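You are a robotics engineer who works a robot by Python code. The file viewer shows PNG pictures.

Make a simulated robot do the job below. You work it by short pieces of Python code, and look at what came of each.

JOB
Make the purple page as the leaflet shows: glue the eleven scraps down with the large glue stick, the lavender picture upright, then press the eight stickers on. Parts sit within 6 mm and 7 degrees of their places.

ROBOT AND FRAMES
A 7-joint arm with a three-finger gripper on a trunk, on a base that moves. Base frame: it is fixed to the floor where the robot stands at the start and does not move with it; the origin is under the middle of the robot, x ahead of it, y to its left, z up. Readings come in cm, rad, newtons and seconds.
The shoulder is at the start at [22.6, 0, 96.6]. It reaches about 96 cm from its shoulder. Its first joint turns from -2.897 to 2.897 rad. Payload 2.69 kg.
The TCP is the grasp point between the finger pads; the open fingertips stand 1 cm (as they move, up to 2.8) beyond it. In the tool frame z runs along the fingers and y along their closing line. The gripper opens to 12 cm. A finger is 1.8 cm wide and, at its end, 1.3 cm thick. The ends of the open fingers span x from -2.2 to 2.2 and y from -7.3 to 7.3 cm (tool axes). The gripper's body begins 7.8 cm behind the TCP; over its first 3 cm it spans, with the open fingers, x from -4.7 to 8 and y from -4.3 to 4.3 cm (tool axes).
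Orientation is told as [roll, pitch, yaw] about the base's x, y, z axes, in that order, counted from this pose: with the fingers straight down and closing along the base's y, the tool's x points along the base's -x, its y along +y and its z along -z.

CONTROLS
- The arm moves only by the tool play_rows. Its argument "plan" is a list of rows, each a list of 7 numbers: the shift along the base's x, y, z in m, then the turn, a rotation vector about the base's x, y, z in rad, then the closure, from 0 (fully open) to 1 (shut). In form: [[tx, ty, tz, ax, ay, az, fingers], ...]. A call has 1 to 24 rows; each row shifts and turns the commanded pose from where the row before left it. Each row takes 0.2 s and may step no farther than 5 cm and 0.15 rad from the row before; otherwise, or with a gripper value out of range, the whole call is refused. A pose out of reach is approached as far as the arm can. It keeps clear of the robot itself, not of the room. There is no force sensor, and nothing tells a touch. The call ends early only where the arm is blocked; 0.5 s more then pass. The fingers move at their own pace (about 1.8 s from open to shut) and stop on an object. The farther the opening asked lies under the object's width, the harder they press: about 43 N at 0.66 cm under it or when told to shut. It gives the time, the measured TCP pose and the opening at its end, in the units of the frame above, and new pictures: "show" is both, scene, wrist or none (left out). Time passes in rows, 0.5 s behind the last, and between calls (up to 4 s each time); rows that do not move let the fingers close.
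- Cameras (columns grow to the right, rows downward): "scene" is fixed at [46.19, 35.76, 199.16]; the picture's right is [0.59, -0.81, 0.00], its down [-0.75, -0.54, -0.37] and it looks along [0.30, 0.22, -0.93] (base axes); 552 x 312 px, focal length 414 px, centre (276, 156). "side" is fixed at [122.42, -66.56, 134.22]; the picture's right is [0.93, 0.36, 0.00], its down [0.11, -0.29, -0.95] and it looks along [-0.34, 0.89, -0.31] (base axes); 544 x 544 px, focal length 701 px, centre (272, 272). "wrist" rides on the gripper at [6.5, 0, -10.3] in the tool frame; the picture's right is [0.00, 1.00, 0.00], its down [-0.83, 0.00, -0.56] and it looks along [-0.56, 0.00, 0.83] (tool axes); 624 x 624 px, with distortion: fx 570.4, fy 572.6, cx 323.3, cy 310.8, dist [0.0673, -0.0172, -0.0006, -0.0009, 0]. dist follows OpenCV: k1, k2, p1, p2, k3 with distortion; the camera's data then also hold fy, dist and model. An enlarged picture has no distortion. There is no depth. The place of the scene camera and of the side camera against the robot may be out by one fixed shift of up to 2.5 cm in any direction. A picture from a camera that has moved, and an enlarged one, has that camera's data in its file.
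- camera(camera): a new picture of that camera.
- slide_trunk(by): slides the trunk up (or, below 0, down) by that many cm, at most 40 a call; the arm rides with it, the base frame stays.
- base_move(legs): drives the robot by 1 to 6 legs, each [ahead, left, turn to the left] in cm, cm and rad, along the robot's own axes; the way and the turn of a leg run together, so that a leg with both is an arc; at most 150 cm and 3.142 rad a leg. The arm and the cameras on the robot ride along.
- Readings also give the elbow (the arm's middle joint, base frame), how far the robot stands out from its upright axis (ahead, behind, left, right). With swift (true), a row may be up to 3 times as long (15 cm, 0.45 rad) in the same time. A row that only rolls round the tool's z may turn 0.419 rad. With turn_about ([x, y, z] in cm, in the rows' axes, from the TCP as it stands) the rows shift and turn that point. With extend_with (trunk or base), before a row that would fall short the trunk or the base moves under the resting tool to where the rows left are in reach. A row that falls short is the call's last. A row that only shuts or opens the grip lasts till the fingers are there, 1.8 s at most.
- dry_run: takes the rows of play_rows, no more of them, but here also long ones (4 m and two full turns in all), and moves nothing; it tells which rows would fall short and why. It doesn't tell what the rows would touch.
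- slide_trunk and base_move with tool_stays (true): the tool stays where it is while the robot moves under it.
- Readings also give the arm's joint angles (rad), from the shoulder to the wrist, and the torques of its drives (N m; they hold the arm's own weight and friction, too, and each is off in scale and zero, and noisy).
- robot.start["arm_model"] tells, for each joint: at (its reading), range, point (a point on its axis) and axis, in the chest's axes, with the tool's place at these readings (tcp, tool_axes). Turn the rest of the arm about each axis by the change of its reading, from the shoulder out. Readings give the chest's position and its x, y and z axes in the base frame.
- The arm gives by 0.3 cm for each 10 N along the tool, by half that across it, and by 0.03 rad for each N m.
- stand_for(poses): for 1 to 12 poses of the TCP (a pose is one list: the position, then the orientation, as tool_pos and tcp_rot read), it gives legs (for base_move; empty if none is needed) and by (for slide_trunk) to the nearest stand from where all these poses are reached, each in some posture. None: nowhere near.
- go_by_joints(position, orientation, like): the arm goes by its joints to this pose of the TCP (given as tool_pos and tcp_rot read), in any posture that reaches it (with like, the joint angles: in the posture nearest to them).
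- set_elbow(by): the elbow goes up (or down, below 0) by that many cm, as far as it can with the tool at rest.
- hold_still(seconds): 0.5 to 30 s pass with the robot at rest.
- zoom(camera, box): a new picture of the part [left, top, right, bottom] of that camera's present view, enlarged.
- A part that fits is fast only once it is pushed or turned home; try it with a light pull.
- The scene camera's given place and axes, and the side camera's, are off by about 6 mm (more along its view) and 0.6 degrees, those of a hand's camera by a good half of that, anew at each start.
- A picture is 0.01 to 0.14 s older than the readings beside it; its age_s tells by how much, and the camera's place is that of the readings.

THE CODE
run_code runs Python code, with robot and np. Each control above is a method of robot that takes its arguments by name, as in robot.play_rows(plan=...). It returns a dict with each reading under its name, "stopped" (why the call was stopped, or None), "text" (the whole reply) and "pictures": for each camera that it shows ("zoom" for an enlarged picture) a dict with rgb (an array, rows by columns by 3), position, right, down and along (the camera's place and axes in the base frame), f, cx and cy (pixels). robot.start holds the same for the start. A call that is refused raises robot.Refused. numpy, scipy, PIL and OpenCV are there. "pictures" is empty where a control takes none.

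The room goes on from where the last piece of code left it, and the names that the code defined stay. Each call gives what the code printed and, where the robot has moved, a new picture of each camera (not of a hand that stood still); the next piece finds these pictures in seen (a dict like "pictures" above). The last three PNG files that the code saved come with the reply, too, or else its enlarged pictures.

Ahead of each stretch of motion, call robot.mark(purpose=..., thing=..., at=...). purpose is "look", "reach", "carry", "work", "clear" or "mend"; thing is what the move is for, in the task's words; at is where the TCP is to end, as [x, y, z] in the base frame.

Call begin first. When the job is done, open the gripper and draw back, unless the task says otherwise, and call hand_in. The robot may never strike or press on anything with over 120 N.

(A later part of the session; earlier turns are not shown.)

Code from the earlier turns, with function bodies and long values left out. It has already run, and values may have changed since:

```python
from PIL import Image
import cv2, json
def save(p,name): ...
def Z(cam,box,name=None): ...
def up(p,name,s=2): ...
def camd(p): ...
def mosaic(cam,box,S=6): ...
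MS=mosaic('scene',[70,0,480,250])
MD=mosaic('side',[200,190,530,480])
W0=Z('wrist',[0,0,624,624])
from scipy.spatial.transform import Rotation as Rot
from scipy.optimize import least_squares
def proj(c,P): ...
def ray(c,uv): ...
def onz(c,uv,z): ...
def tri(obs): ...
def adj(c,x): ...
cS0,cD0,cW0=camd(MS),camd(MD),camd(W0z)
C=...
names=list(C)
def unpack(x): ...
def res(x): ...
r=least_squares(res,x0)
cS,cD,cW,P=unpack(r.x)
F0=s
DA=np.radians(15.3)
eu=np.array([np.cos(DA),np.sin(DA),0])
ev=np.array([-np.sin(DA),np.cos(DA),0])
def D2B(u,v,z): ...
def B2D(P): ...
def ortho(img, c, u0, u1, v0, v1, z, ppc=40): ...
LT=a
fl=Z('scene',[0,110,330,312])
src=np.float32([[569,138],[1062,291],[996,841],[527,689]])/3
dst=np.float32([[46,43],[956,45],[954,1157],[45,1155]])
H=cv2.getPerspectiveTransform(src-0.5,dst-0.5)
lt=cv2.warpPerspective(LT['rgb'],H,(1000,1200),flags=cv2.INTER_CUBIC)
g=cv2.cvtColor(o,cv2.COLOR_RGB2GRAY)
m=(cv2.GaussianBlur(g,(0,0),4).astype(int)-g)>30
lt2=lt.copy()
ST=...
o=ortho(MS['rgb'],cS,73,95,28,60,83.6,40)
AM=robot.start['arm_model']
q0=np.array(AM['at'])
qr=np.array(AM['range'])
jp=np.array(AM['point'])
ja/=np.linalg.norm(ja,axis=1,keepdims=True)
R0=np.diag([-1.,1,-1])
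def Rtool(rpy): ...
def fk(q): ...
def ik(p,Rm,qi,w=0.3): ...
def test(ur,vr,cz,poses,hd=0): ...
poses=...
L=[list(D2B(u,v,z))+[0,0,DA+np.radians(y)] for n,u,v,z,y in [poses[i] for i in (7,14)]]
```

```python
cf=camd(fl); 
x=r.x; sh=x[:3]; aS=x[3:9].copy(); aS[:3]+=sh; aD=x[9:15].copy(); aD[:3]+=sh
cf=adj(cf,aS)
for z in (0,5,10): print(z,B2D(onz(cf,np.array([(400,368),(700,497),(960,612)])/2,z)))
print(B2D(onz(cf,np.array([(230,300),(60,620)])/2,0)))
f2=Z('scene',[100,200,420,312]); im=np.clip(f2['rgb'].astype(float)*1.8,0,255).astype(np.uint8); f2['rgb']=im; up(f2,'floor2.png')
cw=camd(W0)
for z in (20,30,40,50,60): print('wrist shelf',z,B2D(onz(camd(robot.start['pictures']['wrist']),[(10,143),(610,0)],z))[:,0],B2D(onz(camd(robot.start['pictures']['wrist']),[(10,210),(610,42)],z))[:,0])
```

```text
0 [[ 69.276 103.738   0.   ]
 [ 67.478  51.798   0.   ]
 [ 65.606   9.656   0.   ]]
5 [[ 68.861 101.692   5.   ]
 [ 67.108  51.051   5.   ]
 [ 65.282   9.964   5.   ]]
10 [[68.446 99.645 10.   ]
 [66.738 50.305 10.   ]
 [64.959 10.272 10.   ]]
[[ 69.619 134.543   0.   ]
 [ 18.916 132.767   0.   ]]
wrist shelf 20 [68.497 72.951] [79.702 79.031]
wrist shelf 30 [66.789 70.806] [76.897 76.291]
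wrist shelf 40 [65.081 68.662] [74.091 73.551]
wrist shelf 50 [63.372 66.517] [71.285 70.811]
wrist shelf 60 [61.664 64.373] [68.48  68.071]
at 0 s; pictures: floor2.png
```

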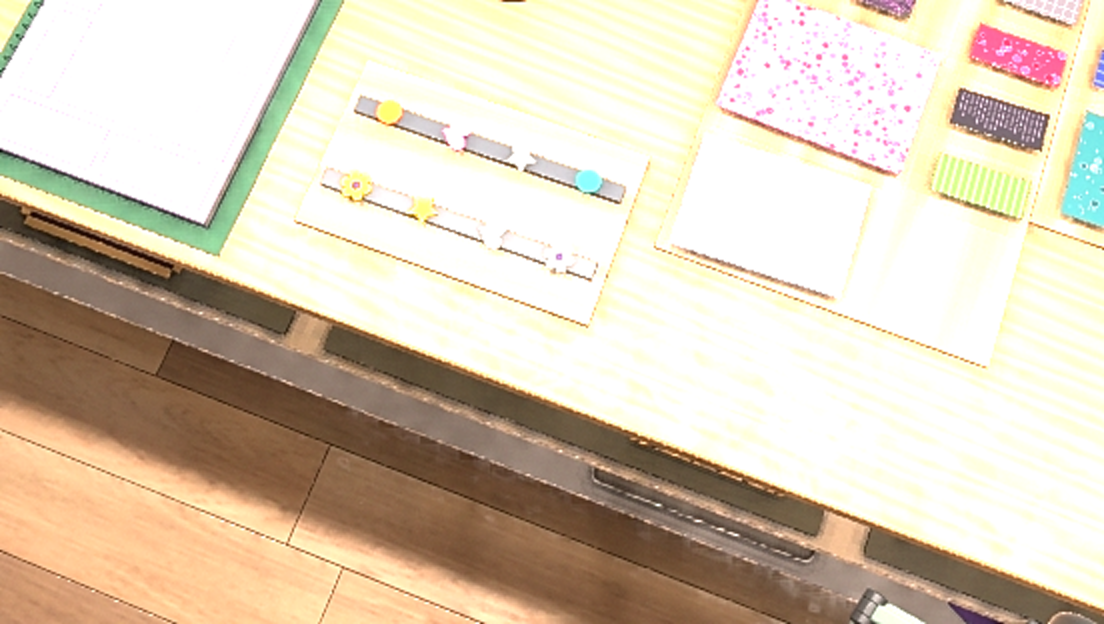

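```python
c2=adj(camd(f2),aS); cw=camd(robot.start['pictures']['wrist'])
print(B2D(tri([(c2,(595/2,478/2)),(cw,(514,28))])),B2D(tri([(c2,(810/2,561/2)),(cw,(348,73))])),B2D(tri([(c2,(820/2,535/2)),(cw,(380,112))])),B2D(tri([(c2,(865/2,553/2)),(cw,(345,126))])))
for z in (10,20,30,40,50,60):
    print(z,'lower edge',B2D(onz(c2,np.array([(0,272),(850,595)])/2,z))[:,0],B2D(onz(cw,[(20,146),(500,14)],z))[:,0],'upper edge',B2D(onz(c2,np.array([(0,238),(900,578)])/2,z))[:,0],B2D(onz(cw,[(10,205),(610,36)],z))[:,0])
a=Z('wrist',[0,0,624,312]); a['rgb']=np.clip(a['rgb']*1.6,0,255).astype(np.uint8); up(a,'wsh.png')
```

```text
[73.622 31.065 16.08 ] [73.679  2.808 13.349] [72.741  6.044 45.595] [72.457  1.413 48.008]
10 lower edge [71.747 72.054] [71.179 72.087] upper edge [75.979 76.174] [81.528 80.785]
20 lower edge [70.743 71.034] [69.384 70.211] upper edge [74.752 74.937] [78.81  78.133]
30 lower edge [69.739 70.014] [67.589 68.334] upper edge [73.525 73.699] [76.091 75.481]
40 lower edge [68.735 68.994] [65.794 66.458] upper edge [72.299 72.462] [73.373 72.829]
50 lower edge [67.731 67.974] [63.999 64.582] upper edge [71.072 71.225] [70.655 70.177]
60 lower edge [66.727 66.953] [62.203 62.706] upper edge [69.845 69.988] [67.937 67.525]
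at 0 s; pictures: wsh.png
```

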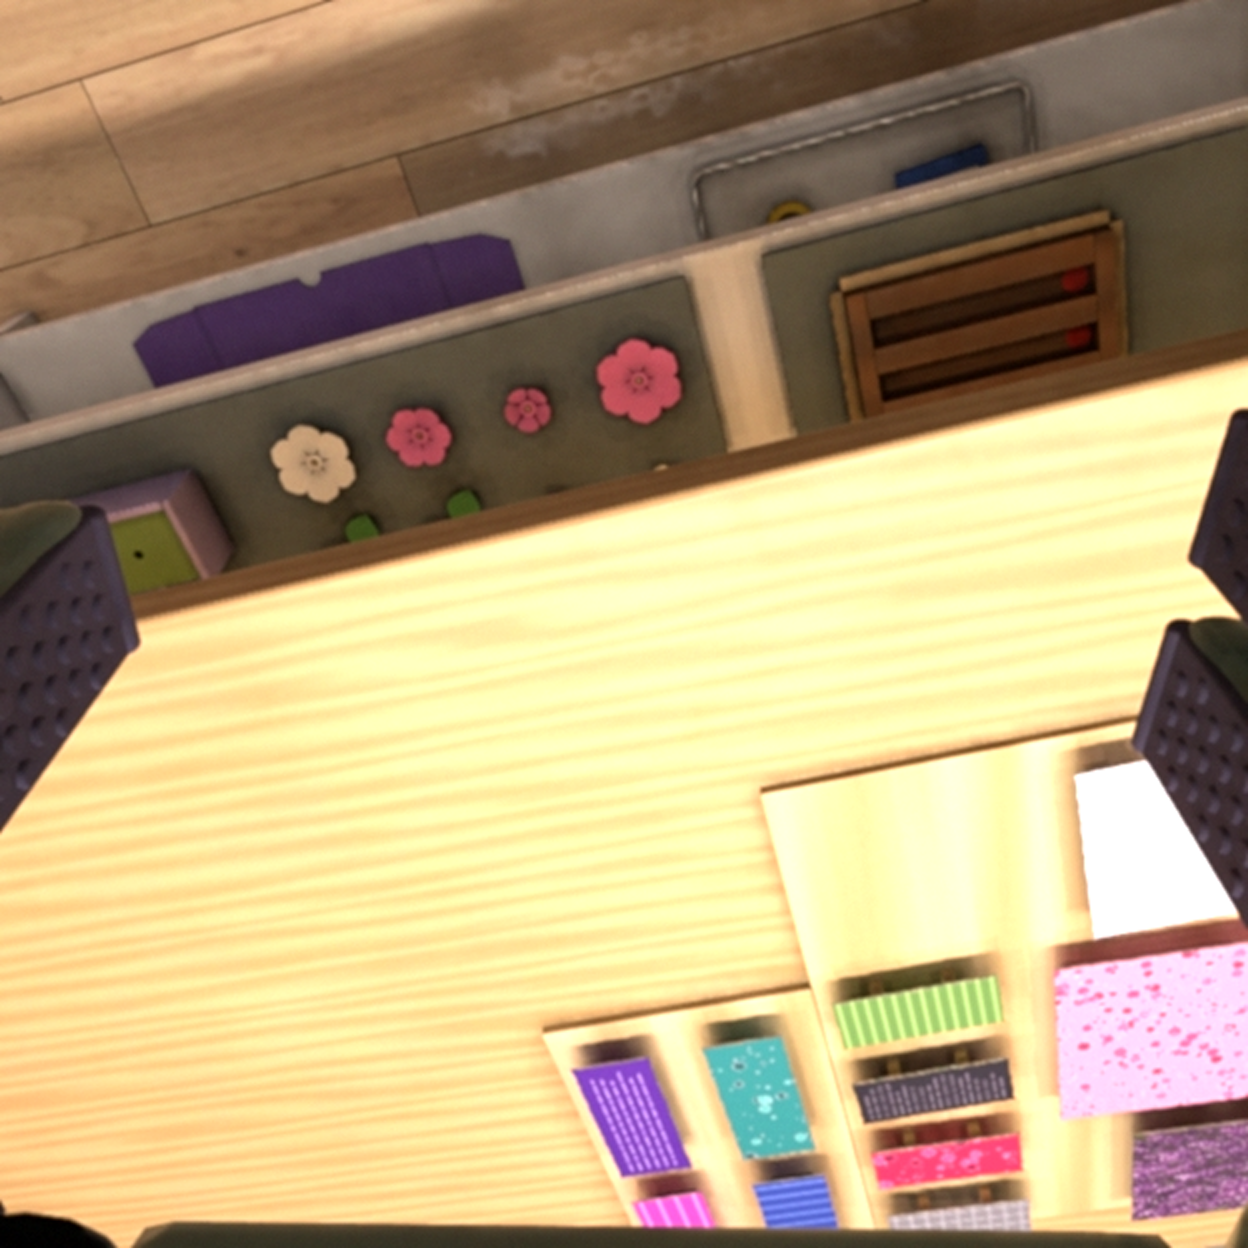

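```python
tgt=D2B(37.0,28.0,0)[:2]; st=np.array([-0.05,-0.35]); th=DA-0.002
V=np.array([[np.sin(th),-(1-np.cos(th))],[1-np.cos(th),np.sin(th)]])/th
leg=np.linalg.solve(V,Rot.from_euler('z',-0.002).as_matrix()[:2,:2]@(tgt-st)); print(tgt,leg,th)
robot.mark(purpose='reach',thing='glue stick',at=[float(v) for v in D2B(91.5,45.7,111.8)])
rr=robot.base_move(legs=[[float(leg[0]),float(leg[1]),float(th)]]); print(rr['text'])
rr=robot.slide_trunk(by=6.5,tool_stays=True); print(rr['text'])
```

```text
[28.3   36.771] [33.169 33.08 ] 0.26503537555513246
time_s: 3.2
tool_pos: [76.91, 68.04, 111.97]
tcp_rot: [0.003, -0.002, 0.259]
gripper_width: 12.0
joint angles: [0.574, 2.149, -0.948, 1.681, -0.853, 2.011, -1.677]
joint torques: [0.51, 10.16, 6.5, -4.38, -0.06, -0.13, 0.02]
elbow: [78.69, 36.47, 117.91]
trunk travel left (down, up): [-54.3, 7.0]
robot x, y, heading: [28.53, 36.58, 0.258]
stands out: [59.2, 30.6, 30.6, 30.6]
chest position: [40.89, 40.16, 96.69]
chest axes: [[0.9667, 0.2559, 0.0004], [-0.2559, 0.9667, 0.0004], [-0.0003, -0.0005, 1.0]]
time_s: 4.7
tool_pos: [76.89, 68.17, 111.78]
tcp_rot: [0.003, 0.0, 0.259]
gripper_width: 12.0
joint angles: [0.613, 2.059, -1.0, 1.854, -0.904, 1.904, -1.637]
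joint torques: [0.26, 11.41, 7.35, -4.82, 0.11, 0.08, -0.03]
elbow: [80.59, 34.87, 121.73]
trunk travel left (down, up): [-60.8, 0.5]
robot x, y, heading: [28.56, 36.61, 0.258]
stands out: [59.5, 30.6, 30.6, 30.6]
chest position: [40.8, 40.23, 102.85]
chest axes: [[0.9666, 0.2561, -0.0001], [-0.2561, 0.9666, 0.0], [0.0001, 0.0, 1.0]]
at 5 s; pictures: scene, wrist, side
```

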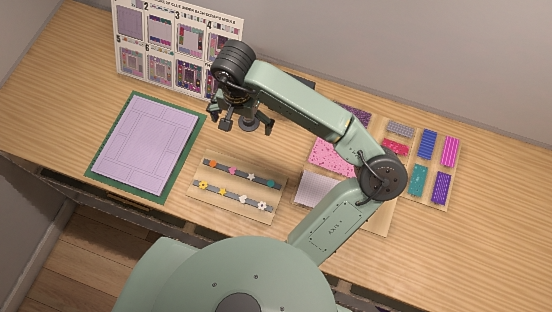

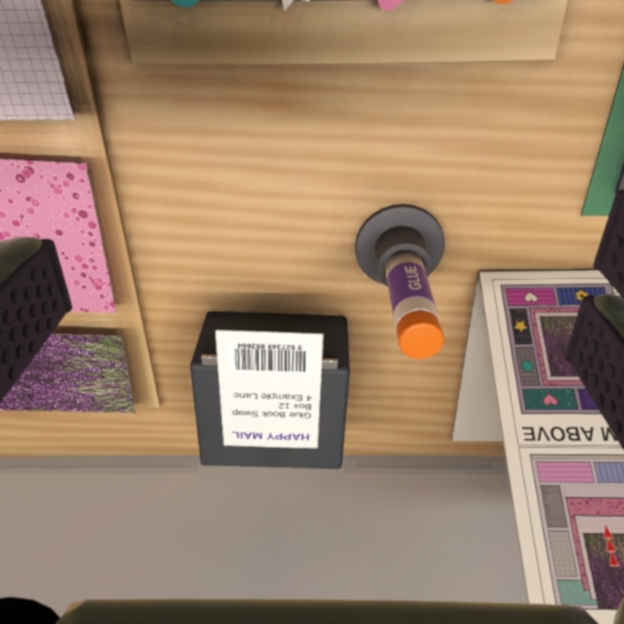

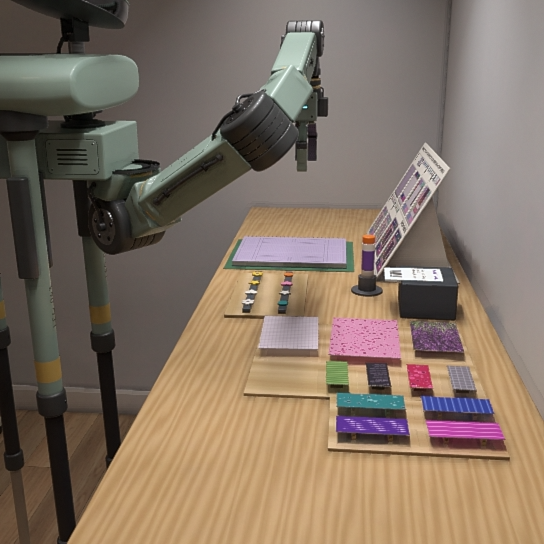

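```python
from scipy import ndimage as ndi
# ---- planar regions in scene-mosaic pixels
def poly(n): return np.array([o[0] for o in C[n]],float)
REG={n:(poly(n),'scrap') for n in names if n not in('page','mat')}
REG['page']=(poly('page'),'page')
REG['label']=(np.array([(1199,650),(1283,472),(1418,520),(1338,700)],float),'label')
ZP={'page':83.489,'scrap':84.159,'label':89.34,'mat':82.065,'desk':81.87,'stk':83.9}
gS=cv2.cvtColor(MS['rgb'],cv2.COLOR_RGB2GRAY)
FE=[]  # (region, plane, uvS)
for n,(pl,zp) in REG.items():
    m=np.zeros(gS.shape,np.uint8); cv2.fillPoly(m,[pl.astype(np.int32)],255); m=cv2.erode(m,np.ones((15,15) if n=='page' else (37,37),np.uint8))
    if n in('page','pink','lav','label','red','teal','grey','purple','black','white'):
        k=cv2.goodFeaturesToTrack(cv2.GaussianBlur(gS,(0,0),1.5),120 if n=='page' else 25,0.03,22,mask=m,blockSize=9)
        if k is not None:
            for p in k[:,0]: FE.append((n,zp,p+0.5))
    if zp=='scrap':
        for p in pl: FE.append((n,zp,p))
for k,(a,b) in ST.items(): FE.append((k,'stk',np.array(a,float)))
print(len(FE))
def patch(img,c,Pc,half,ppc,blur=0):
    n=int(half*ppc); g=np.arange(-n,n+1)/ppc; U,V=np.meshgrid(-g,-g,indexing='ij')
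    Pw=Pc+U.reshape(-1,1)*eu+V.reshape(-1,1)*ev
    uv=(proj(c,Pw).reshape(2*n+1,2*n+1,2)-0.5).astype(np.float32)
    if uv.min()<1 or uv[...,0].max()>img.shape[1]-2 or uv[...,1].max()>img.shape[0]-2: return None
    o=cv2.remap(img,uv[...,0],uv[...,1],cv2.INTER_LINEAR).astype(np.float32)
    return cv2.GaussianBlur(o,(0,0),blur*ppc) if blur else o
def match(img,c,skip=(),search=0.6,half=0.9,thr=0.8,ppc=30):
    out=[]
    for i,(n,zp,uv) in enumerate(FE):
        if n in skip: continue
        Pc=onz(cS,uv,ZP[zp])[0]
        if (Pc-c['pos'])@c['R'][2]<5: continue
        q=(Pc-c['pos'])@c['R'].T
        if np.hypot(q[0],q[1])/q[2]>0.85: continue
        hh=1.5 if zp=='stk' else half
        res_=q[2]/c['f']
        B=patch(img,c,Pc,hh+search,ppc,0.03)
        if B is None: continue
        A=patch(MS['rgb'],cS,Pc,hh,ppc,max(0.04,res_*1.2))
        if A is None: continue
        s=cv2.matchTemplate(B,A,cv2.TM_CCOEFF_NORMED); j,k=np.unravel_index(s.argmax(),s.shape)
        if s[j,k]<thr or j in(0,s.shape[0]-1) or k in(0,s.shape[1]-1): continue
        w=s[j-1:j+2,k-1:k+2].astype(float); gx=np.array([w[2,1]-w[0,1],w[1,2]-w[1,0]])/2
        Hs=np.array([[w[2,1]+w[0,1]-2*w[1,1],(w[2,2]+w[0,0]-w[0,2]-w[2,0])/4],[0,w[1,2]+w[1,0]-2*w[1,1]]]); Hs[1,0]=Hs[0,1]
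        e=np.linalg.eigvalsh(-Hs)
        if e[0]<0.002: continue
        d=-np.linalg.solve(Hs,gx); cc=(s.shape[0]-1)/2
        Pm=Pc-eu*(j+d[0]-cc)/ppc-ev*(k+d[1]-cc)/ppc
        out.append((i,proj(c,Pm)[0],s[j,k]))
    return out
mD=match(MD['rgb'],cD,search=0.3,thr=0.75); print(len(mD),np.std([m[1]-proj(cD,onz(cS,FE[m[0]][2],ZP[FE[m[0]][1]]))[0] for m in mD],0))
OBS=[]
def tool(rr): return np.array(rr['tool_pos'],float),Rtool(rr['tcp_rot'])
def log(rr,pic,tag,skip=()):
    o=dict(tag=tag,p=tool(rr)[0],R=tool(rr)[1],w=rr['gripper_width'],pic=pic,q=np.array(rr['joint angles']),tq=np.array(rr['joint torques']),skip=tuple(skip),t=rr['time_s']); OBS.append(o); return o
o0=log(robot.start,robot.start['pictures']['wrist'],'start'); o1=log(rr,seen['wrist'],'stand')
for o in OBS:
    c=camd(o['pic']); print((c['pos']-o['p'])@o['R'],(c['R']@o['R']).round(4).tolist())
    m=match(o['pic']['rgb'],adj(c,r.x[15:21]),search=0.9); d=np.array([mm[1]-proj(c,onz(cS,FE[mm[0]][2],ZP[FE[mm[0]][1]]))[0] for mm in m]); print(len(m),np.median(d,0),d.std(0)); o['m']=m
```

```text
296
222 [0.333 0.579]
[  6.44    0.017 -10.33 ] [[0.0044, 1.0, 0.0018], [-0.831, 0.0046, -0.5563], [-0.5563, 0.001, 0.831]]
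55 [0.161 2.351] [2.677 2.147]
[  6.547   0.038 -10.3  ] [[0.004, 1.0, 0.0036], [-0.8318, 0.0053, -0.5551], [-0.5551, -0.0008, 0.8318]]
37 [ 6.262 -0.805] [0.7   0.537]
at 5 s; pictures: none, as the robot has not moved
```

```python
ZK=['page','scrap','label','stk']
FEuv=np.array([f[2] for f in FE]); FEz=np.array([ZK.index(f[1]) for f in FE])
def he(c,x,n=np.zeros(6)):
    # x: hand-eye correction in the camera frame; n: per-picture correction in base axes
    d=dict(c); d['pos']=c['pos']+x[:3]@c['R']+n[:3]; d['R']=Rot.from_rotvec(x[3:6]).as_matrix()@c['R']@Rot.from_rotvec(n[3:6]).as_matrix().T; return d
CAL=dict(x=np.concatenate([r.x[:15],np.zeros(6),[ZP[k] for k in ZK]]))
def onzs(c,uv,z):
    d=ray(c,uv); return c['pos']+d*((z-c['pos'][2])/d[:,2])[:,None]
def ba(obs=None,sp=0.08,sr=0.0015,verbose=True):
    global cS,cD,HE,aS,aD
    obs=[o for o in (obs or OBS) if len(o.get('m',[]))>=6]
    iD=np.array([m[0] for m in mD]); uD=np.array([m[1] for m in mD])
    cs=[camd(o['pic']) for o in obs]; ii=[np.array([m[0] for m in o['m']]) for o in obs]; uu=[np.array([m[1] for m in o['m']]) for o in obs]
    def un(x):
        a=x[3:9].copy(); b=x[9:15].copy(); a[:3]+=x[:3]; b[:3]+=x[:3]; return a,b
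    def rob(e): return e/np.sqrt(np.sqrt(1+(e/1.5)**2))
    def f(x):
        a,b=un(x); s=adj(cS0,a); d=adj(cD0,b); Pw=onzs(s,FEuv,x[21:25][FEz])
        R_=[rob((proj(d,Pw[iD])-uD).ravel()/0.7)]
        for k in range(len(obs)):
            n=x[25+6*k:31+6*k]; c=he(cs[k],x[15:21],n); dist=np.linalg.norm(Pw[ii[k]]-c['pos'],axis=1)
            sg=np.hypot(0.3,0.015*570/dist)[:,None]
            R_+=[rob(((proj(c,Pw[ii[k]])-uu[k])/sg).ravel()),n[:3]/sp,n[3:]/sr]
        R_+=[x[:3]/1.2,x[3:6]/0.5,x[6:9]/0.008,x[9:12]/0.5,x[12:15]/0.008,x[15:18]/0.25,x[18:21]/0.005]
        if 'hep' in CAL: R_.append((x[15:18]-CAL['hep'][0])/CAL['hep'][1])
        return np.concatenate(R_)
    x0=np.concatenate([CAL['x'][:25]]+[o.get('n',np.zeros(6)) for o in obs])
    s=least_squares(f,x0,x_scale='jac',max_nfev=30); x=s.x; CAL['x']=x[:25]
    aS,aD=un(x); cS=adj(cS0,aS); cD=adj(cD0,aD); HE=x[15:21]
    for k,z in zip(ZK,x[21:25]): ZP[k]=z
    cov=np.linalg.inv(s.jac.T@s.jac); sd=np.sqrt(np.diag(cov))
    for k,o in enumerate(obs): o['n']=x[25+6*k:31+6*k]; o['c']=he(cs[k],HE,o['n'])
    if verbose:
        print('rms',np.sqrt(np.mean(s.fun**2)).round(3),'HE',HE[:3],HE[3:]*1000,'sd',sd[15:18],sd[18:21]*1000,'Z',x[21:25],sd[21:25])
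        for o in obs[-6:]: print(' ',o['tag'],len(o['m']),o['n'][:3],o['n'][3:]*1000)
    return s
s=ba()
def rectS(pl,z):
    Q=B2D(onz(cS,pl,z)); u=(Q[1]-Q[0]+Q[2]-Q[3])/2; v=(Q[0]-Q[3]+Q[1]-Q[2])/2
    return Q.mean(0),np.linalg.norm(u),np.linalg.norm(v),np.degrees((np.arctan2(u[1],u[0])*np.linalg.norm(u)**2+np.arctan2(-v[0],v[1])*np.linalg.norm(v)**2)/(u@u+v@v))
for n in('page','pink','magenta'): print(n,rectS(REG[n][0],ZP[REG[n][1]]))
print('glue',B2D(tri([(cS,(1059,612)),(cD,(1014,279))])),B2D(tri([(cS,(1074,730)),(cD,(1002,597))])))
print(proj(o1['c'],tri([(cS,(1059,612)),(cD,(1014,279))])))
a=Z('wrist',[0,200,160,360]); b=Z('wrist',[464,170,624,420]); 
Image.fromarray(np.clip(np.hstack([a['rgb'],b['rgb']])*2.0,0,255).astype(np.uint8)).save('fw.png'); FW=(a,b)
a=Z('side',[270,100,361,191]); up(a,'fs1.png'); F1=a
```

```text
rms 0.874 HE [-0.015 -0.097 -0.037] [-2.804 -0.22   6.921] sd [0.235 0.239 0.243] [1.353 1.575 1.926] Z [83.231 83.939 89.187 83.704] [0.271 0.27  0.266 0.271]
  start 55 [-0.018  0.058  0.037] [ 0.086  1.075 -0.403]
  stand 37 [ 0.022 -0.056 -0.04 ] [-0.193 -0.903  0.932]
page (array([87.62 , 78.011, 83.231]), np.float64(27.921463646470567), np.float64(22.92765284071425), np.float64(0.3242190178910091))
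pink (array([104.802,  20.581,  83.939]), np.float64(12.07527937273377), np.float64(16.868822618576477), np.float64(-1.8556559442669347))
magenta (array([117.429, -10.452,  83.939]), np.float64(9.938144020569924), np.float64(4.132719635547888), np.float64(0.8434466973240187))
glue [106.218  51.337  94.268] [106.152  51.264  82.063]
[[421.835 342.633]]
at 5 s; pictures: fw.png, fs1.png
```

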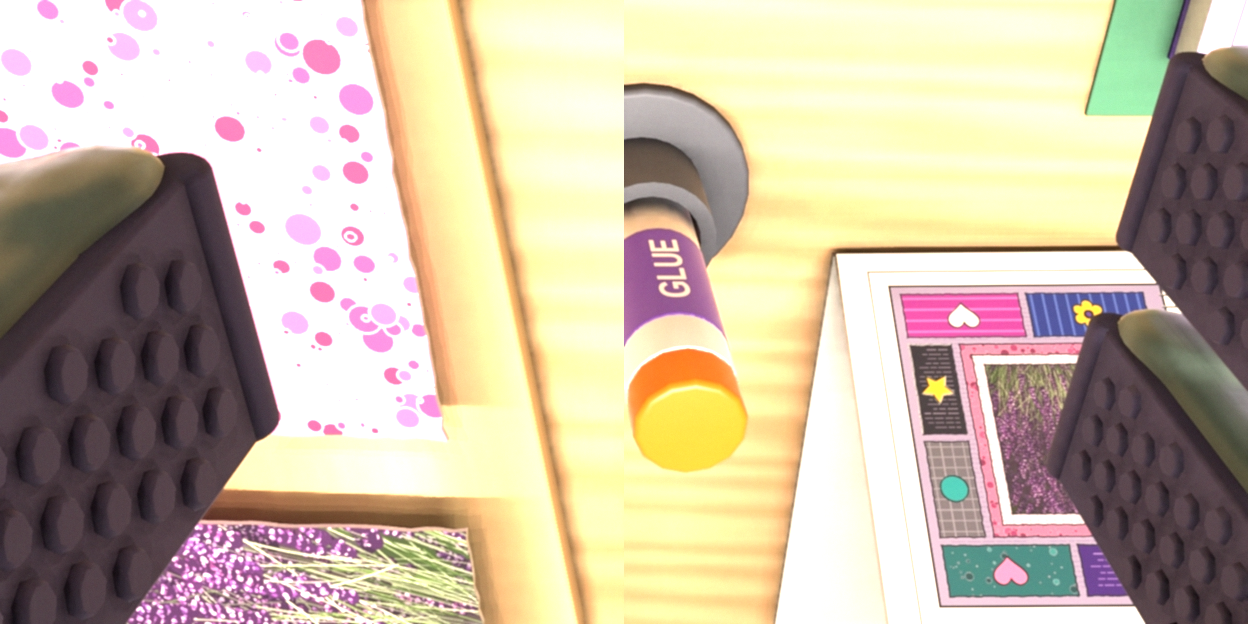

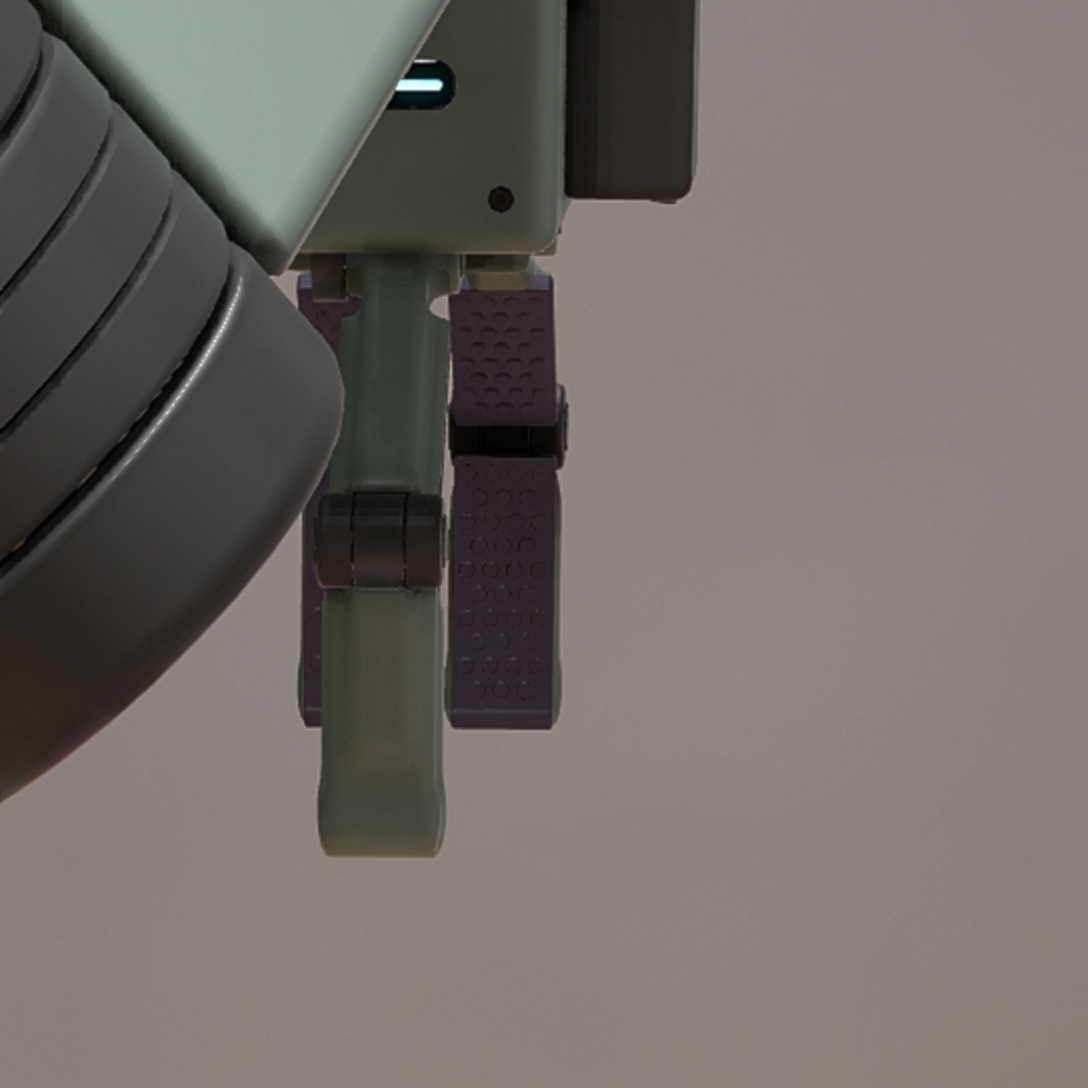

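```python
def toolpose(o):
    # best estimate of the tool pose from the fitted camera pose
    c=o['c']; return c
o=o1; cF=adj(camd(F1),aD)
for t in [(0,-7.0,1.0),(0,-6.0,1.0),(-1.3,6.0,1.0),(-2.2,6,1),(-0.4,6,1),(2.2,6,1)]:
    print(t,proj(cF,o['p']+o['R']@np.array(t))[0]*2)
cF=adj(camd(F0),aD); o=o0
for t in [(0.9,-6.0,1.0),(-0.9,-6.0,1.0),(-2.2,6,1),(-0.4,6,1),(0.4,6,1),(2.2,6,1)]:
    print(t,proj(cF,o['p']+o['R']@np.array(t))[0]*2)
o=o1
ca=he(camd(FW[0]),HE); cb=he(camd(FW[1]),HE)
for t in [(0.9,-6.0,1.0),(-0.9,-6.0,1.0)]: print(t,proj(ca,o['p']+o['R']@np.array(t))[0])
for t in [(2.2,6,1),(0.4,6,1),(-0.4,6,1),(-2.2,6,1)]: print(t,proj(cb,o['p']+o['R']@np.array(t))[0]+[624,0])
```

```text
(0, -7.0, 1.0) [375.102 837.023]
(0, -6.0, 1.0) [379.118 826.33 ]
(-1.3, 6.0, 1.0) [496.837 709.52 ]
(-2.2, 6, 1) [547.809 710.133]
(-0.4, 6, 1) [445.927 708.909]
(2.2, 6, 1) [299.207 707.146]
(0.9, -6.0, 1.0) [203.386 894.987]
(-0.9, -6.0, 1.0) [310.211 905.385]
(-2.2, 6, 1) [900.126 734.313]
(-0.4, 6, 1) [799.903 725.819]
(0.4, 6, 1) [755.714 722.074]
(2.2, 6, 1) [657.074 713.714]
(0.9, -6.0, 1.0) [183.086 160.208]
(-0.9, -6.0, 1.0) [258.817 428.876]
(2.2, 6, 1) [1173.892   53.169]
(0.4, 6, 1) [1115.368  244.188]
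(-0.4, 6, 1) [1092.17   319.905]
(-2.2, 6, 1) [1045.225  473.128]
at 5 s; pictures: none, as the robot has not moved
```

```python
RC0=np.array([[0,1,0],[-0.8315,0,-0.5556],[-0.5556,0,0.8315]]); U_,_,V_=np.linalg.svd(RC0); RC0=U_@V_
PC0=np.array([6.5,0,-10.3])
def wcam(pic,p,R,h=None):
    h=HE if h is None else h
    c=camd(pic); c['pos']=p+R@(PC0+h[:3]); c['R']=Rot.from_rotvec(h[3:]).as_matrix()@RC0@R.T; return c
def priors():
    off=Rot.from_matrix([camd(o['pic'])['R']@o['R']@RC0.T for o in OBS]).mean().as_matrix()
    offp=np.mean([(camd(o['pic'])['pos']-o['p'])@o['R'] for o in OBS]+[PC0],0)
    for o in OBS:
        c=camd(o['pic']); R2=(RC0.T@off.T@c['R']).T; p2=c['pos']-R2@offp
        o['p0']=(o['p']+p2)/2; o['R0']=Rot.from_matrix([o['R'],R2]).mean().as_matrix()
def pose(o,n=None):
    n=o.get('n',np.zeros(6)) if n is None else n
    return o['p0']+n[:3],Rot.from_rotvec(n[3:]).as_matrix()@o['R0']
FWO=[(FW[0],(0.9,-5.95,0.92),(205,158)),(FW[0],(-0.9,-5.95,0.92),(278,425)),(FW[1],(2.2,5.95,.92),(551,55)),(FW[1],(0.4,5.95,.92),(495,245)),(FW[1],(-0.4,5.95,.92),(471,316)),(FW[1],(-2.2,5.95,.92),(424,470))]
SDO=[(o1,F1,(-1.3,6.1,1.0),(503/2,728/2)),(o1,F1,(0,-6.9,1.0),(382/2,856/2)),(o0,F0,(-1.3,6.1,1.0),(870/2,747/2)),(o0,F0,(1.3,6.1,1.0),(727/2,734/2))]
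CAL['x'][15:21]=0
def ba(sp=0.07,sr=0.0015,verbose=True,obs=None):
    global cS,cD,HE,aS,aD
    priors()
    obs=[o for o in (obs or OBS) if len(o.get('m',[]))>=6]
    iD=np.array([m[0] for m in mD]); uD=np.array([m[1] for m in mD])
    ii=[np.array([m[0] for m in o['m']]) for o in obs]; uu=[np.array([m[1] for m in o['m']]) for o in obs]
    cs=[camd(o['pic']) for o in obs]; idx={id(o):k for k,o in enumerate(obs)}
    fw=[(camd(a),np.array(t),np.array(u)) for a,t,u in FWO]; sd_=[(idx[id(o)],camd(a),np.array(t),np.array(u)) for o,a,t,u in SDO if id(o) in idx]
    def un(x):
        a=x[3:9].copy(); b=x[9:15].copy(); a[:3]+=x[:3]; b[:3]+=x[:3]; return a,b
    def rob(e): return e/np.sqrt(np.sqrt(1+(e/1.5)**2))
    def f(x):
        a,b=un(x); s=adj(cS0,a); d=adj(cD0,b); Pw=onzs(s,FEuv,x[21:25][FEz]); h=x[15:21]; Rc=Rot.from_rotvec(h[3:]).as_matrix()@RC0; pc=PC0+h[:3]
        R_=[rob((proj(d,Pw[iD])-uD).ravel()/0.7)]; ps=[]
        for k,o in enumerate(obs):
            n=x[25+6*k:31+6*k]; p,R=pose(o,n); ps.append((p,R)); c=dict(cs[k],pos=p+R@pc,R=Rc@R.T); dist=np.linalg.norm(Pw[ii[k]]-c['pos'],axis=1)
            sg=np.hypot(0.3,0.015*570/dist)[:,None]
            R_+=[rob(((proj(c,Pw[ii[k]])-uu[k])/sg).ravel()),n[:3]/sp,n[3:]/sr]
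        for c,t,u in fw: R_.append((proj(dict(c,pos=pc,R=Rc),t)[0]-u)/8)
        for k,c,t,u in sd_: R_.append((proj(adj(c,b),ps[k][0]+ps[k][1]@t)[0]-u)/1.5)
        R_+=[x[:3]/1.2,x[3:6]/0.5,x[6:9]/0.008,x[9:12]/0.5,x[12:15]/0.008,h[:3]/0.25,h[3:]/0.008]
        return np.concatenate(R_)
    x0=np.concatenate([CAL['x'][:25]]+[o.get('n',np.zeros(6)) for o in obs])
    s=least_squares(f,x0,x_scale='jac',max_nfev=20); x=s.x; CAL['x']=x[:25].copy()
    aS,aD=un(x); cS=adj(cS0,aS); cD=adj(cD0,aD); HE=x[15:21]
    for k,z in zip(ZK,x[21:25]): ZP[k]=z
    sd=np.sqrt(np.diag(np.linalg.inv(s.jac.T@s.jac)))
    for k,o in enumerate(obs): o['n']=x[25+6*k:31+6*k]; o['c']=wcam(o['pic'],*pose(o))
    if verbose:
        print('rms',np.sqrt(np.mean(s.fun**2)).round(3),'HE',HE[:3],HE[3:]*1000,'sd',sd[15:18],sd[18:21]*1000,'Z',x[21:25],sd[21])
        for o in obs[-5:]: print(' ',o['tag'],len(o['m']),o['n'][:3],o['n'][3:]*1000)
    return s
s=ba(); print(s.fun[-21-20:-21].round(1))
for n in('page','pink','magenta'): print(n,rectS(REG[n][0],ZP[REG[n][1]]))
GT=tri([(cS,(1059,612)),(cD,(1014,279)),(wcam(FW[1],*pose(o1)),(66,428))]); print('glue',B2D(GT),B2D(tri([(cS,(1074,730)),(cD,(1002,597))])))

# ---------- motion
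def RY(yaw,roll=0,pitch=0):
    # yaw in degrees against the desk; roll/pitch about the turned axes
    return Rot.from_euler('xyz',[np.radians(roll),np.radians(pitch),DA+np.radians(yaw)]).as_matrix()@R0
CMD=dict(p=tool(rr)[0],R=tool(rr)[1],g=0.0)
def G(w): return float(np.clip(1-w/12,0,1))
def path(wps,vmax=4.8,wmax=0.145,acc=1.8,blend=4.0,start=None,vend=None):
    """wps: (pos, R, closure) ; returns poses sampled per row"""
    st=start or (CMD['p'],CMD['R'],CMD['g'])
    Pn=[np.array(st[0],float)]+[np.array(w[0],float) for w in wps]; Rs=[st[1]]+[w[1] for w in wps]; gs=[st[2]]+[w[2] for w in wps]
    n=len(wps); Ls=np.array([max(np.linalg.norm(Pn[i+1]-Pn[i]),Rot.from_matrix(Rs[i+1]@Rs[i].T).magnitude()*vmax/wmax,1e-3) for i in range(n)])
    S=np.concatenate([[0],np.cumsum(Ls)]); ss=np.linspace(0,S[-1],2001)
    def lin(s): 
        i=min(np.searchsorted(S,s,side='right')-1,n-1); t=(s-S[i])/Ls[i]; return i,t
    def at(s):
        i,t=lin(s); p=Pn[i]+(Pn[i+1]-Pn[i])*t
        for j in range(1,n):
            b=min(blend,Ls[j-1]/2,Ls[j]/2)
            if abs(s-S[j])<b:
                u=(s-S[j]+b)/(2*b); A=Pn[j]+(Pn[j-1]-Pn[j])*b/Ls[j-1]; B=Pn[j]+(Pn[j+1]-Pn[j])*b/Ls[j]; p=(1-u)**2*A+2*u*(1-u)*Pn[j]+u*u*B
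        R=Rot.from_rotvec(Rot.from_matrix(Rs[i+1]@Rs[i].T).as_rotvec()*t).as_matrix()@Rs[i]
        return p,R,gs[i+1]
    L=S[-1]; N=1
    while True:
        k=np.arange(N); v=np.minimum(vmax,np.minimum((k+0.6)*acc,(N-k-0.6)*acc if vend is None else vend+(N-1-k)*acc))
        if v.sum()>=L: break
        N+=1
    return [at(min(s,L)) for s in np.cumsum(v*L/v.sum())]
def hold(n,last,g=None): return [(last[0],last[1],last[2] if g is None else g)]*n
def torows(seq):
    p,R=CMD['p'],CMD['R']; rows=[]
    for a,b,g in seq:
        rows.append([float(v) for v in np.concatenate([(a-p)/100,Rot.from_matrix(b@R.T).as_rotvec(),[g]])]); p,R=a,b
    return rows
def dry(seq): 
    t=robot.dry_run(plan=torows(seq)[:24])['text']; print(len(seq),'rows:',t); return t
def play(seq,show='none'):
    global rr
    while seq:
        part,seq=seq[:24],seq[24:]
        rr=robot.play_rows(plan=torows(part),show=show if not seq else 'none')
        CMD.update(p=part[-1][0],R=part[-1][1],g=part[-1][2])
        p,R=tool(rr); e=B2D(p-CMD['p'])
        print('t %.1f at'%rr['time_s'],B2D(p),'err',e,(Rot.from_matrix(R@CMD['R'].T).as_rotvec()*1000).round(0),'w',rr['gripper_width'],'q',np.array(rr['joint angles']).round(2),'stop',rr['stopped'])
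        if rr['stopped'] or np.linalg.norm(e)>1.0:
            print(rr['text']); CMD.update(p=p,R=R); raise RuntimeError('stopped')
    return rr
def mark(pu,th,p): robot.mark(purpose=pu,thing=th,at=[round(float(v),2) for v in p])
def look(tag,skip=(),search=0.6,fit=True):
    pic=robot.camera(camera='wrist')['pictures']['wrist']; o=log(rr,pic,tag,skip); o['cmd']=(CMD['p'].copy(),CMD['R'].copy()); priors()
    o['c']=wcam(pic,*pose(o)); o['m']=match(pic['rgb'],o['c'],skip=skip,search=search); print(tag,'matches',len(o['m']))
    if fit: ba()
    return o
tg=np.array([GT[0],GT[1],99.0]); seq=path([(tg+[0,0,3],RY(0),G(6.5)),(tg,RY(0),G(6.5))]); dry(seq)
```

```text
rms 0.875 HE [ 0.223 -0.053 -0.18 ] [-1.712 -0.332 11.922] sd [0.029 0.031 0.035] [1.239 1.387 1.55 ] Z [83.559 84.271 89.506 84.035] 0.0765263317693987
  start 55 [0.023 0.09  0.014] [ 0.745  0.211 -0.43 ]
  stand 37 [-0.019 -0.088 -0.016] [-1.147 -0.45   0.589]
[ 1.2  0.1  1.2 -0.  -1.  -0.2 -1.2 -0.4 -1.1  0.1 -1.  -0.2 -0.4 -0.5 -0.3 -0.5 -0.  -0.8 -0.3 -0.6]
page (array([87.477, 77.856, 83.559]), np.float64(27.874044546279503), np.float64(22.88305843614956), np.float64(0.3330116213876092))
pink (array([104.618,  20.539,  84.271]), np.float64(12.057015338237473), np.float64(16.835815516575042), np.float64(-1.864786707208945))
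magenta (array([117.222, -10.437,  84.271]), np.float64(9.92492247572165), np.float64(4.124834822983456), np.float64(0.8224069142703141))
glue [106.014  51.212  94.567] [105.973  51.164  82.395]
7 rows: every row is in reach
at 5 s; pictures: scene, wrist, side
```

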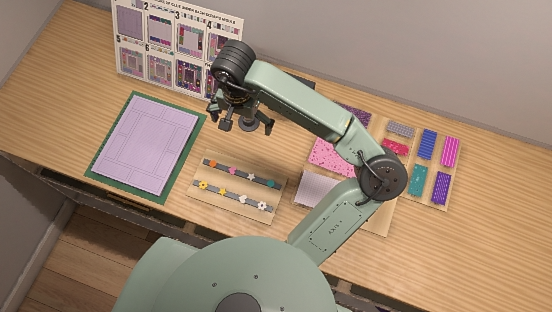

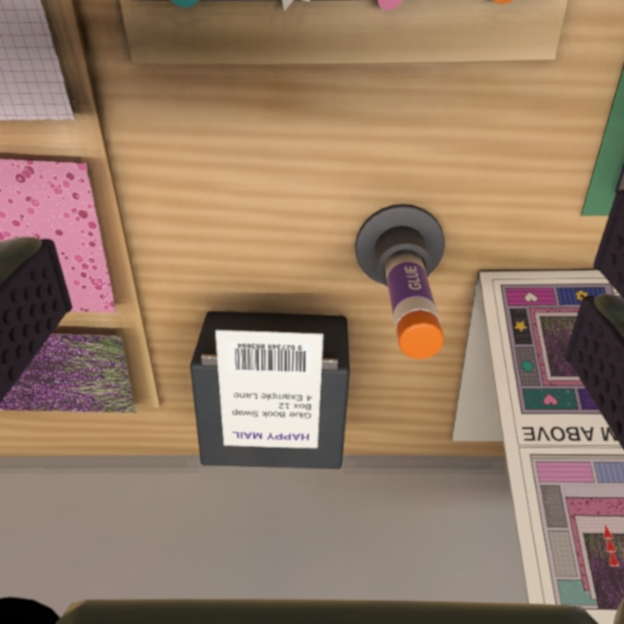

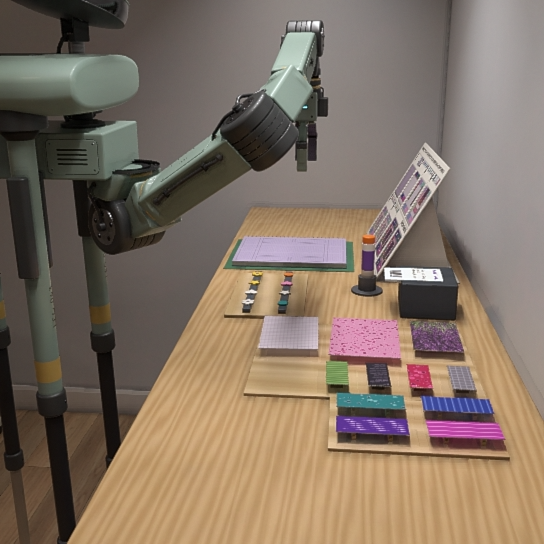

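```python
mark('reach','glue stick',[GT[0],GT[1],91.3])
play(seq)
o=look('over glue')
def sidez(Pw,name=None,half=45,s=2):
    c=adj(camd(robot.start['pictures']['side']),aD); u=proj(c,Pw)[0]
    x0=int(np.clip(u[0]-half,0,544-2*half)); y0=int(np.clip(u[1]-half,0,544-2*half))
    p=Z('side',[x0,y0,x0+2*half,y0+2*half])
    if name: up(p,name,s)
    return p
def scenez(Pw,name=None,half=46,s=2):
    c=adj(camd(robot.start['pictures']['scene']),aS); u=proj(c,Pw)[0]; hy=int(round(half*312/552))
    x0=int(np.clip(u[0]-half,0,552-2*half)); y0=int(np.clip(u[1]-hy,0,312-2*hy))
    p=Z('scene',[x0,y0,x0+2*half,y0+2*hy])
    if name: up(p,name,s)
    return p
F2=sidez(CMD['p']-[0,0,2],'f2.png'); o2=o
a=Z('wrist',[130,140,510,520]); up(a,'w2.png'); W2=a
print(proj(wcam(a,*pose(o)),GT)*2)
```

```text
t 6.6 at [106.049  51.201  99.16 ] err [ 0.035 -0.011  0.16 ] [-1. -0. -1.] w 6.52 q [ 0.37  1.88 -1.36  1.6  -1.25  1.76 -1.86] stop None
over glue matches 2
rms 0.875 HE [ 0.226 -0.058 -0.178] [-1.438 -0.638 11.754] sd [0.029 0.031 0.035] [1.239 1.387 1.55 ] Z [83.586 84.298 89.534 84.063] 0.07652584377624176
  start 55 [0.023 0.09  0.014] [ 0.774  0.206 -0.434]
  stand 37 [-0.019 -0.089 -0.017] [-1.114 -0.453  0.584]
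[[645.864 244.322]]
at 7 s; pictures: scene, wrist, side, f2.png, w2.png
```

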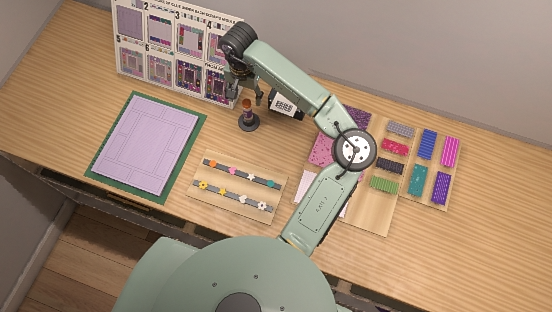

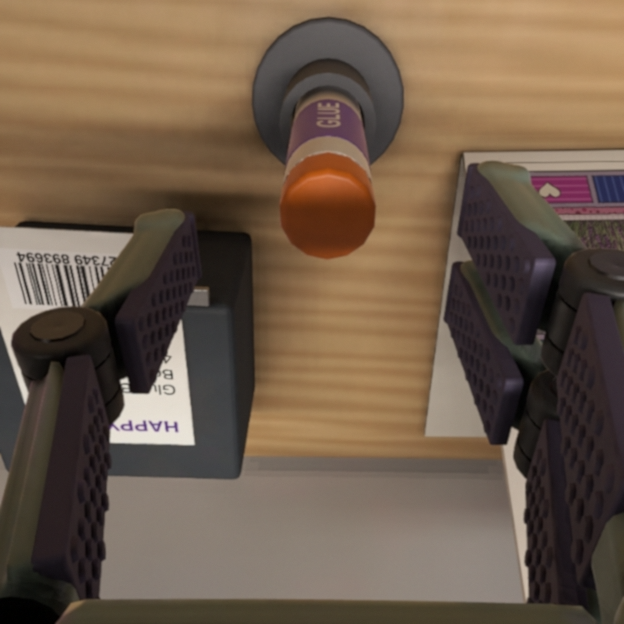

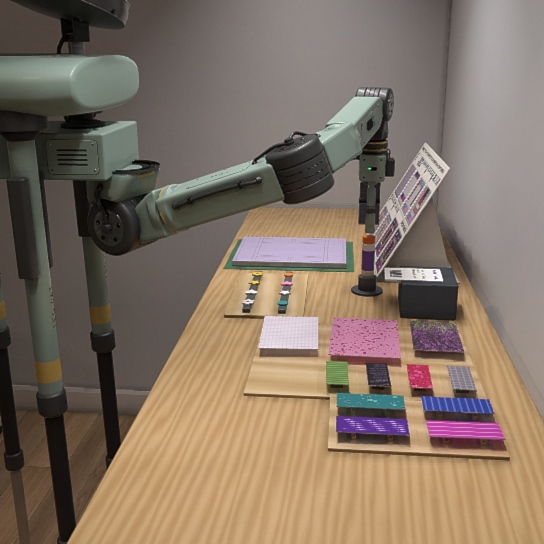

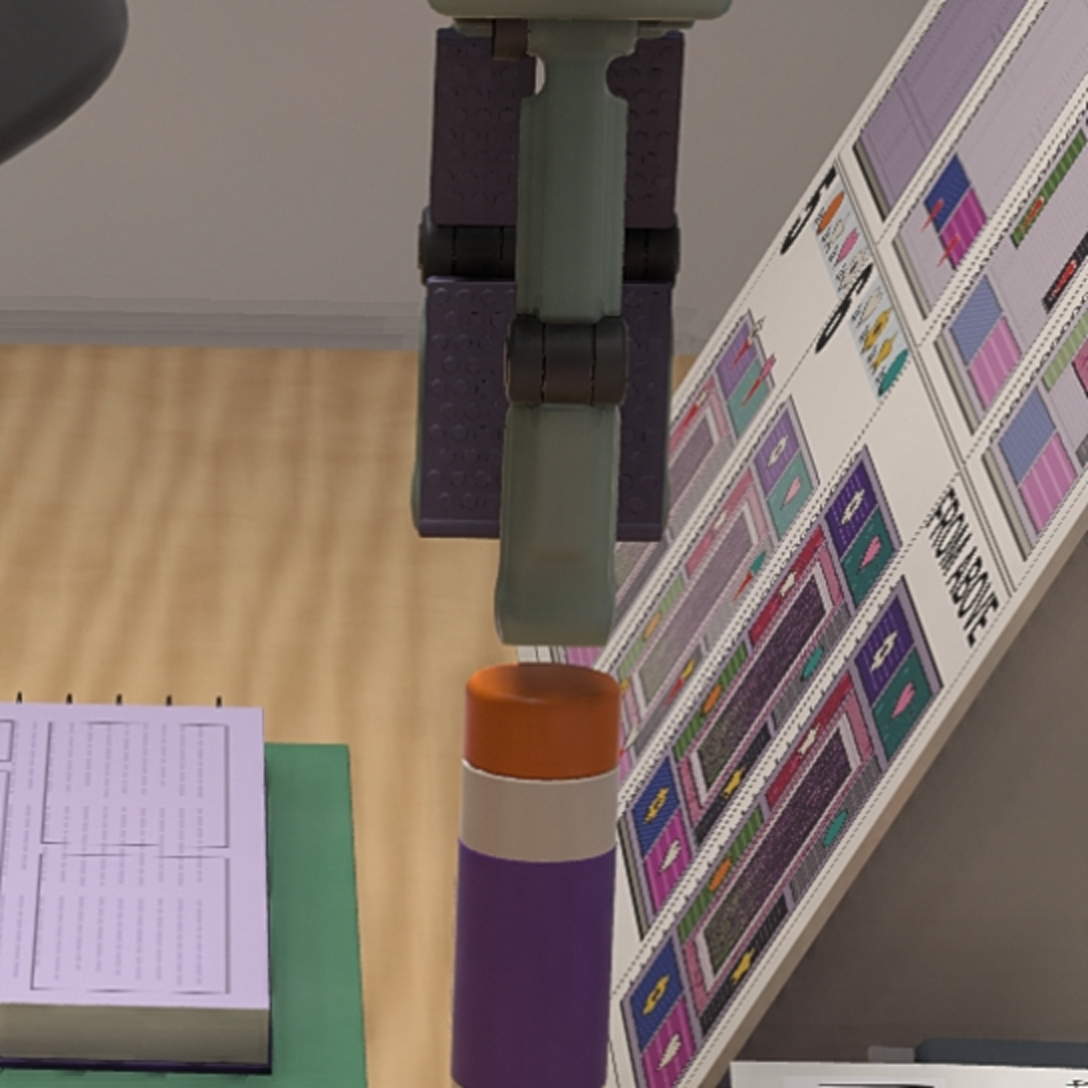

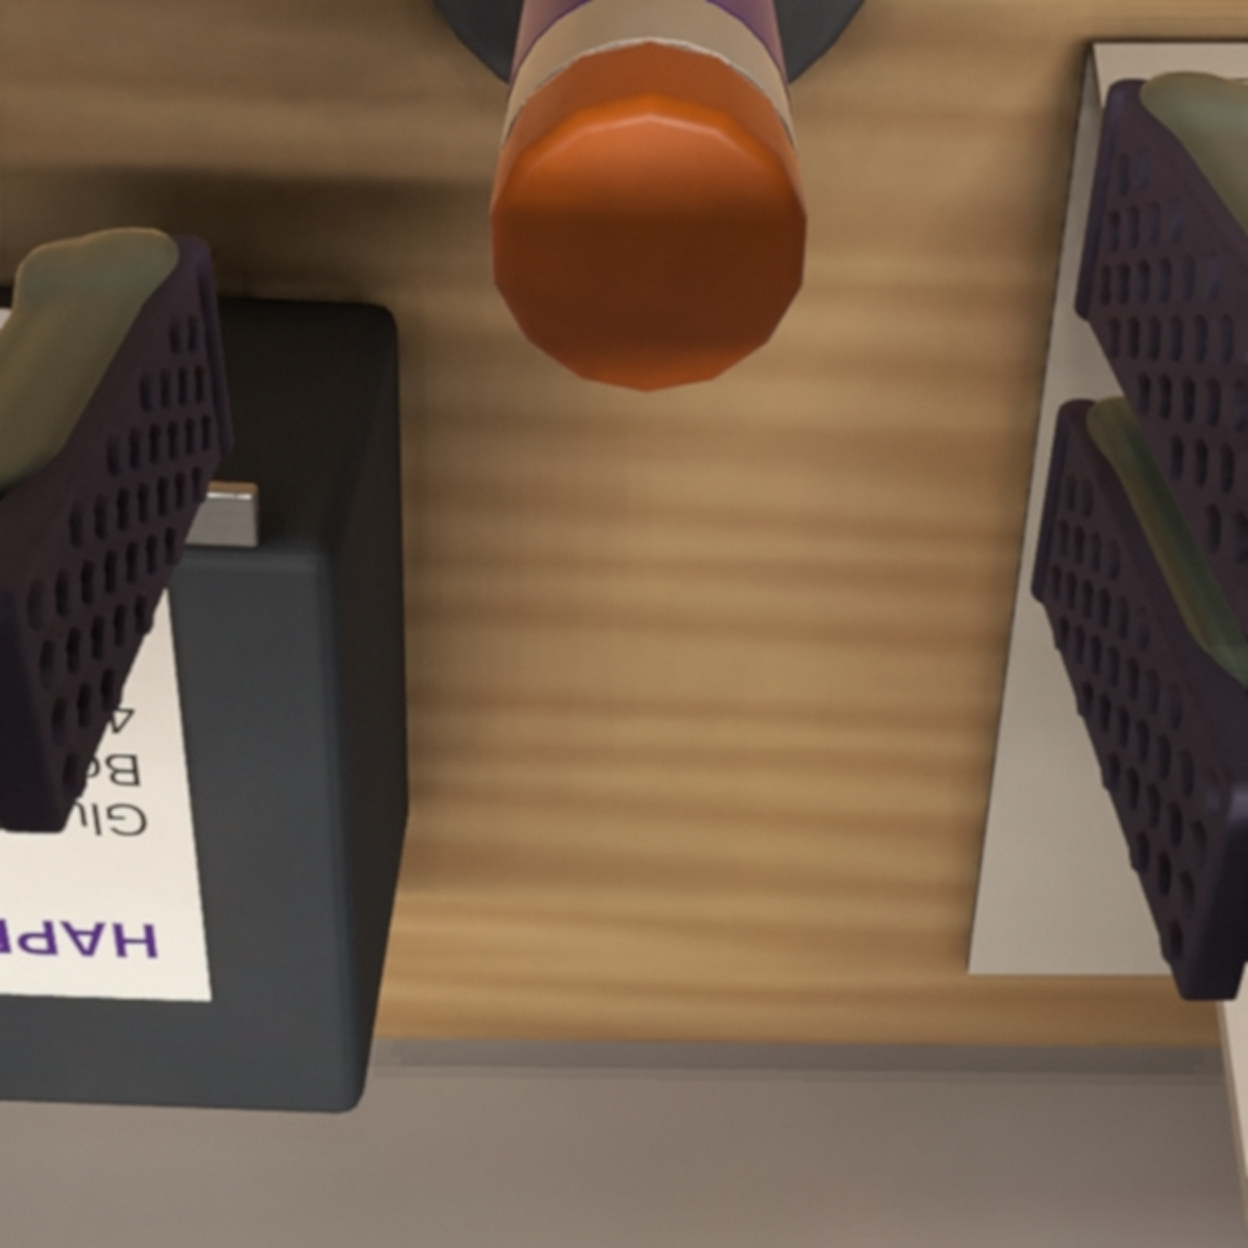

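```python
def tcam(pic): return wcam(pic,np.zeros(3),np.eye(3))
def onx(c,uv,x):
    d=ray(c,uv)[0]; return c['pos']+d*(x-c['pos'][0])/d[0]
c=tcam(W2)
for x,uv in [(0.9,(208,238)),(-0.9,(233,446)),(2.2,(1108,86)),(0.4,(1076,312)),(-0.4,(1062,404)),(-2.2,(1031,592)),(-0.9,(66,828)),(-2.2,(1180,995))]: print(x,onx(c,np.array(uv)/2,x))
for a,t,u in FWO: print('open',onx(tcam(a),u,t[0]))
cF=adj(camd(F2),aD); p,R=pose(o2)
for t in [(0,-4.15,2.5),(-1.8,3.35,2.5)]: print(proj(cF,p+R@np.array(t))[0]*2)
GB=np.array([GT[0]-0.02,GT[1]-0.02,91.3]); 
seq=path([(GB,RY(0),G(6.5))],acc=1.3); seq=seq[:-1]+[(GB,RY(0),G(4.5))]+hold(1,seq[-1],G(2.0))+hold(3,seq[-1],G(2.0))
play(seq); GRIPQ=rr
g1=robot.camera(camera='wrist')['pictures']['wrist']; save(g1,'g1.png')
```

```text
0.9 [ 0.9   -3.254  2.555]
-0.9 [-0.9   -3.264  2.57 ]
2.2 [2.2   3.236 2.403]
0.4 [0.4   3.283 2.506]
-0.4 [-0.4    3.288  2.516]
-2.2 [-2.2    3.277  2.534]
-0.9 [-0.9   -3.432 -1.979]
-2.2 [-2.2    3.461 -1.984]
open [ 0.9   -6.009  0.931]
open [-0.9   -6.007  0.917]
open [2.2   6.004 0.887]
open [0.4   6.018 0.868]
open [-0.4    6.036  0.938]
open [-2.2    6.02   0.898]
[558.636 635.259]
[644.304 531.563]
t 9.7 at [105.904  51.2    91.4  ] err [-0.086  0.002  0.1  ] [-3. -1. -1.] w 2.75 q [ 0.39  1.79 -1.46  1.7  -1.34  1.65 -1.83] stop None
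at 10 s; pictures: scene, wrist, side, g1.png
```

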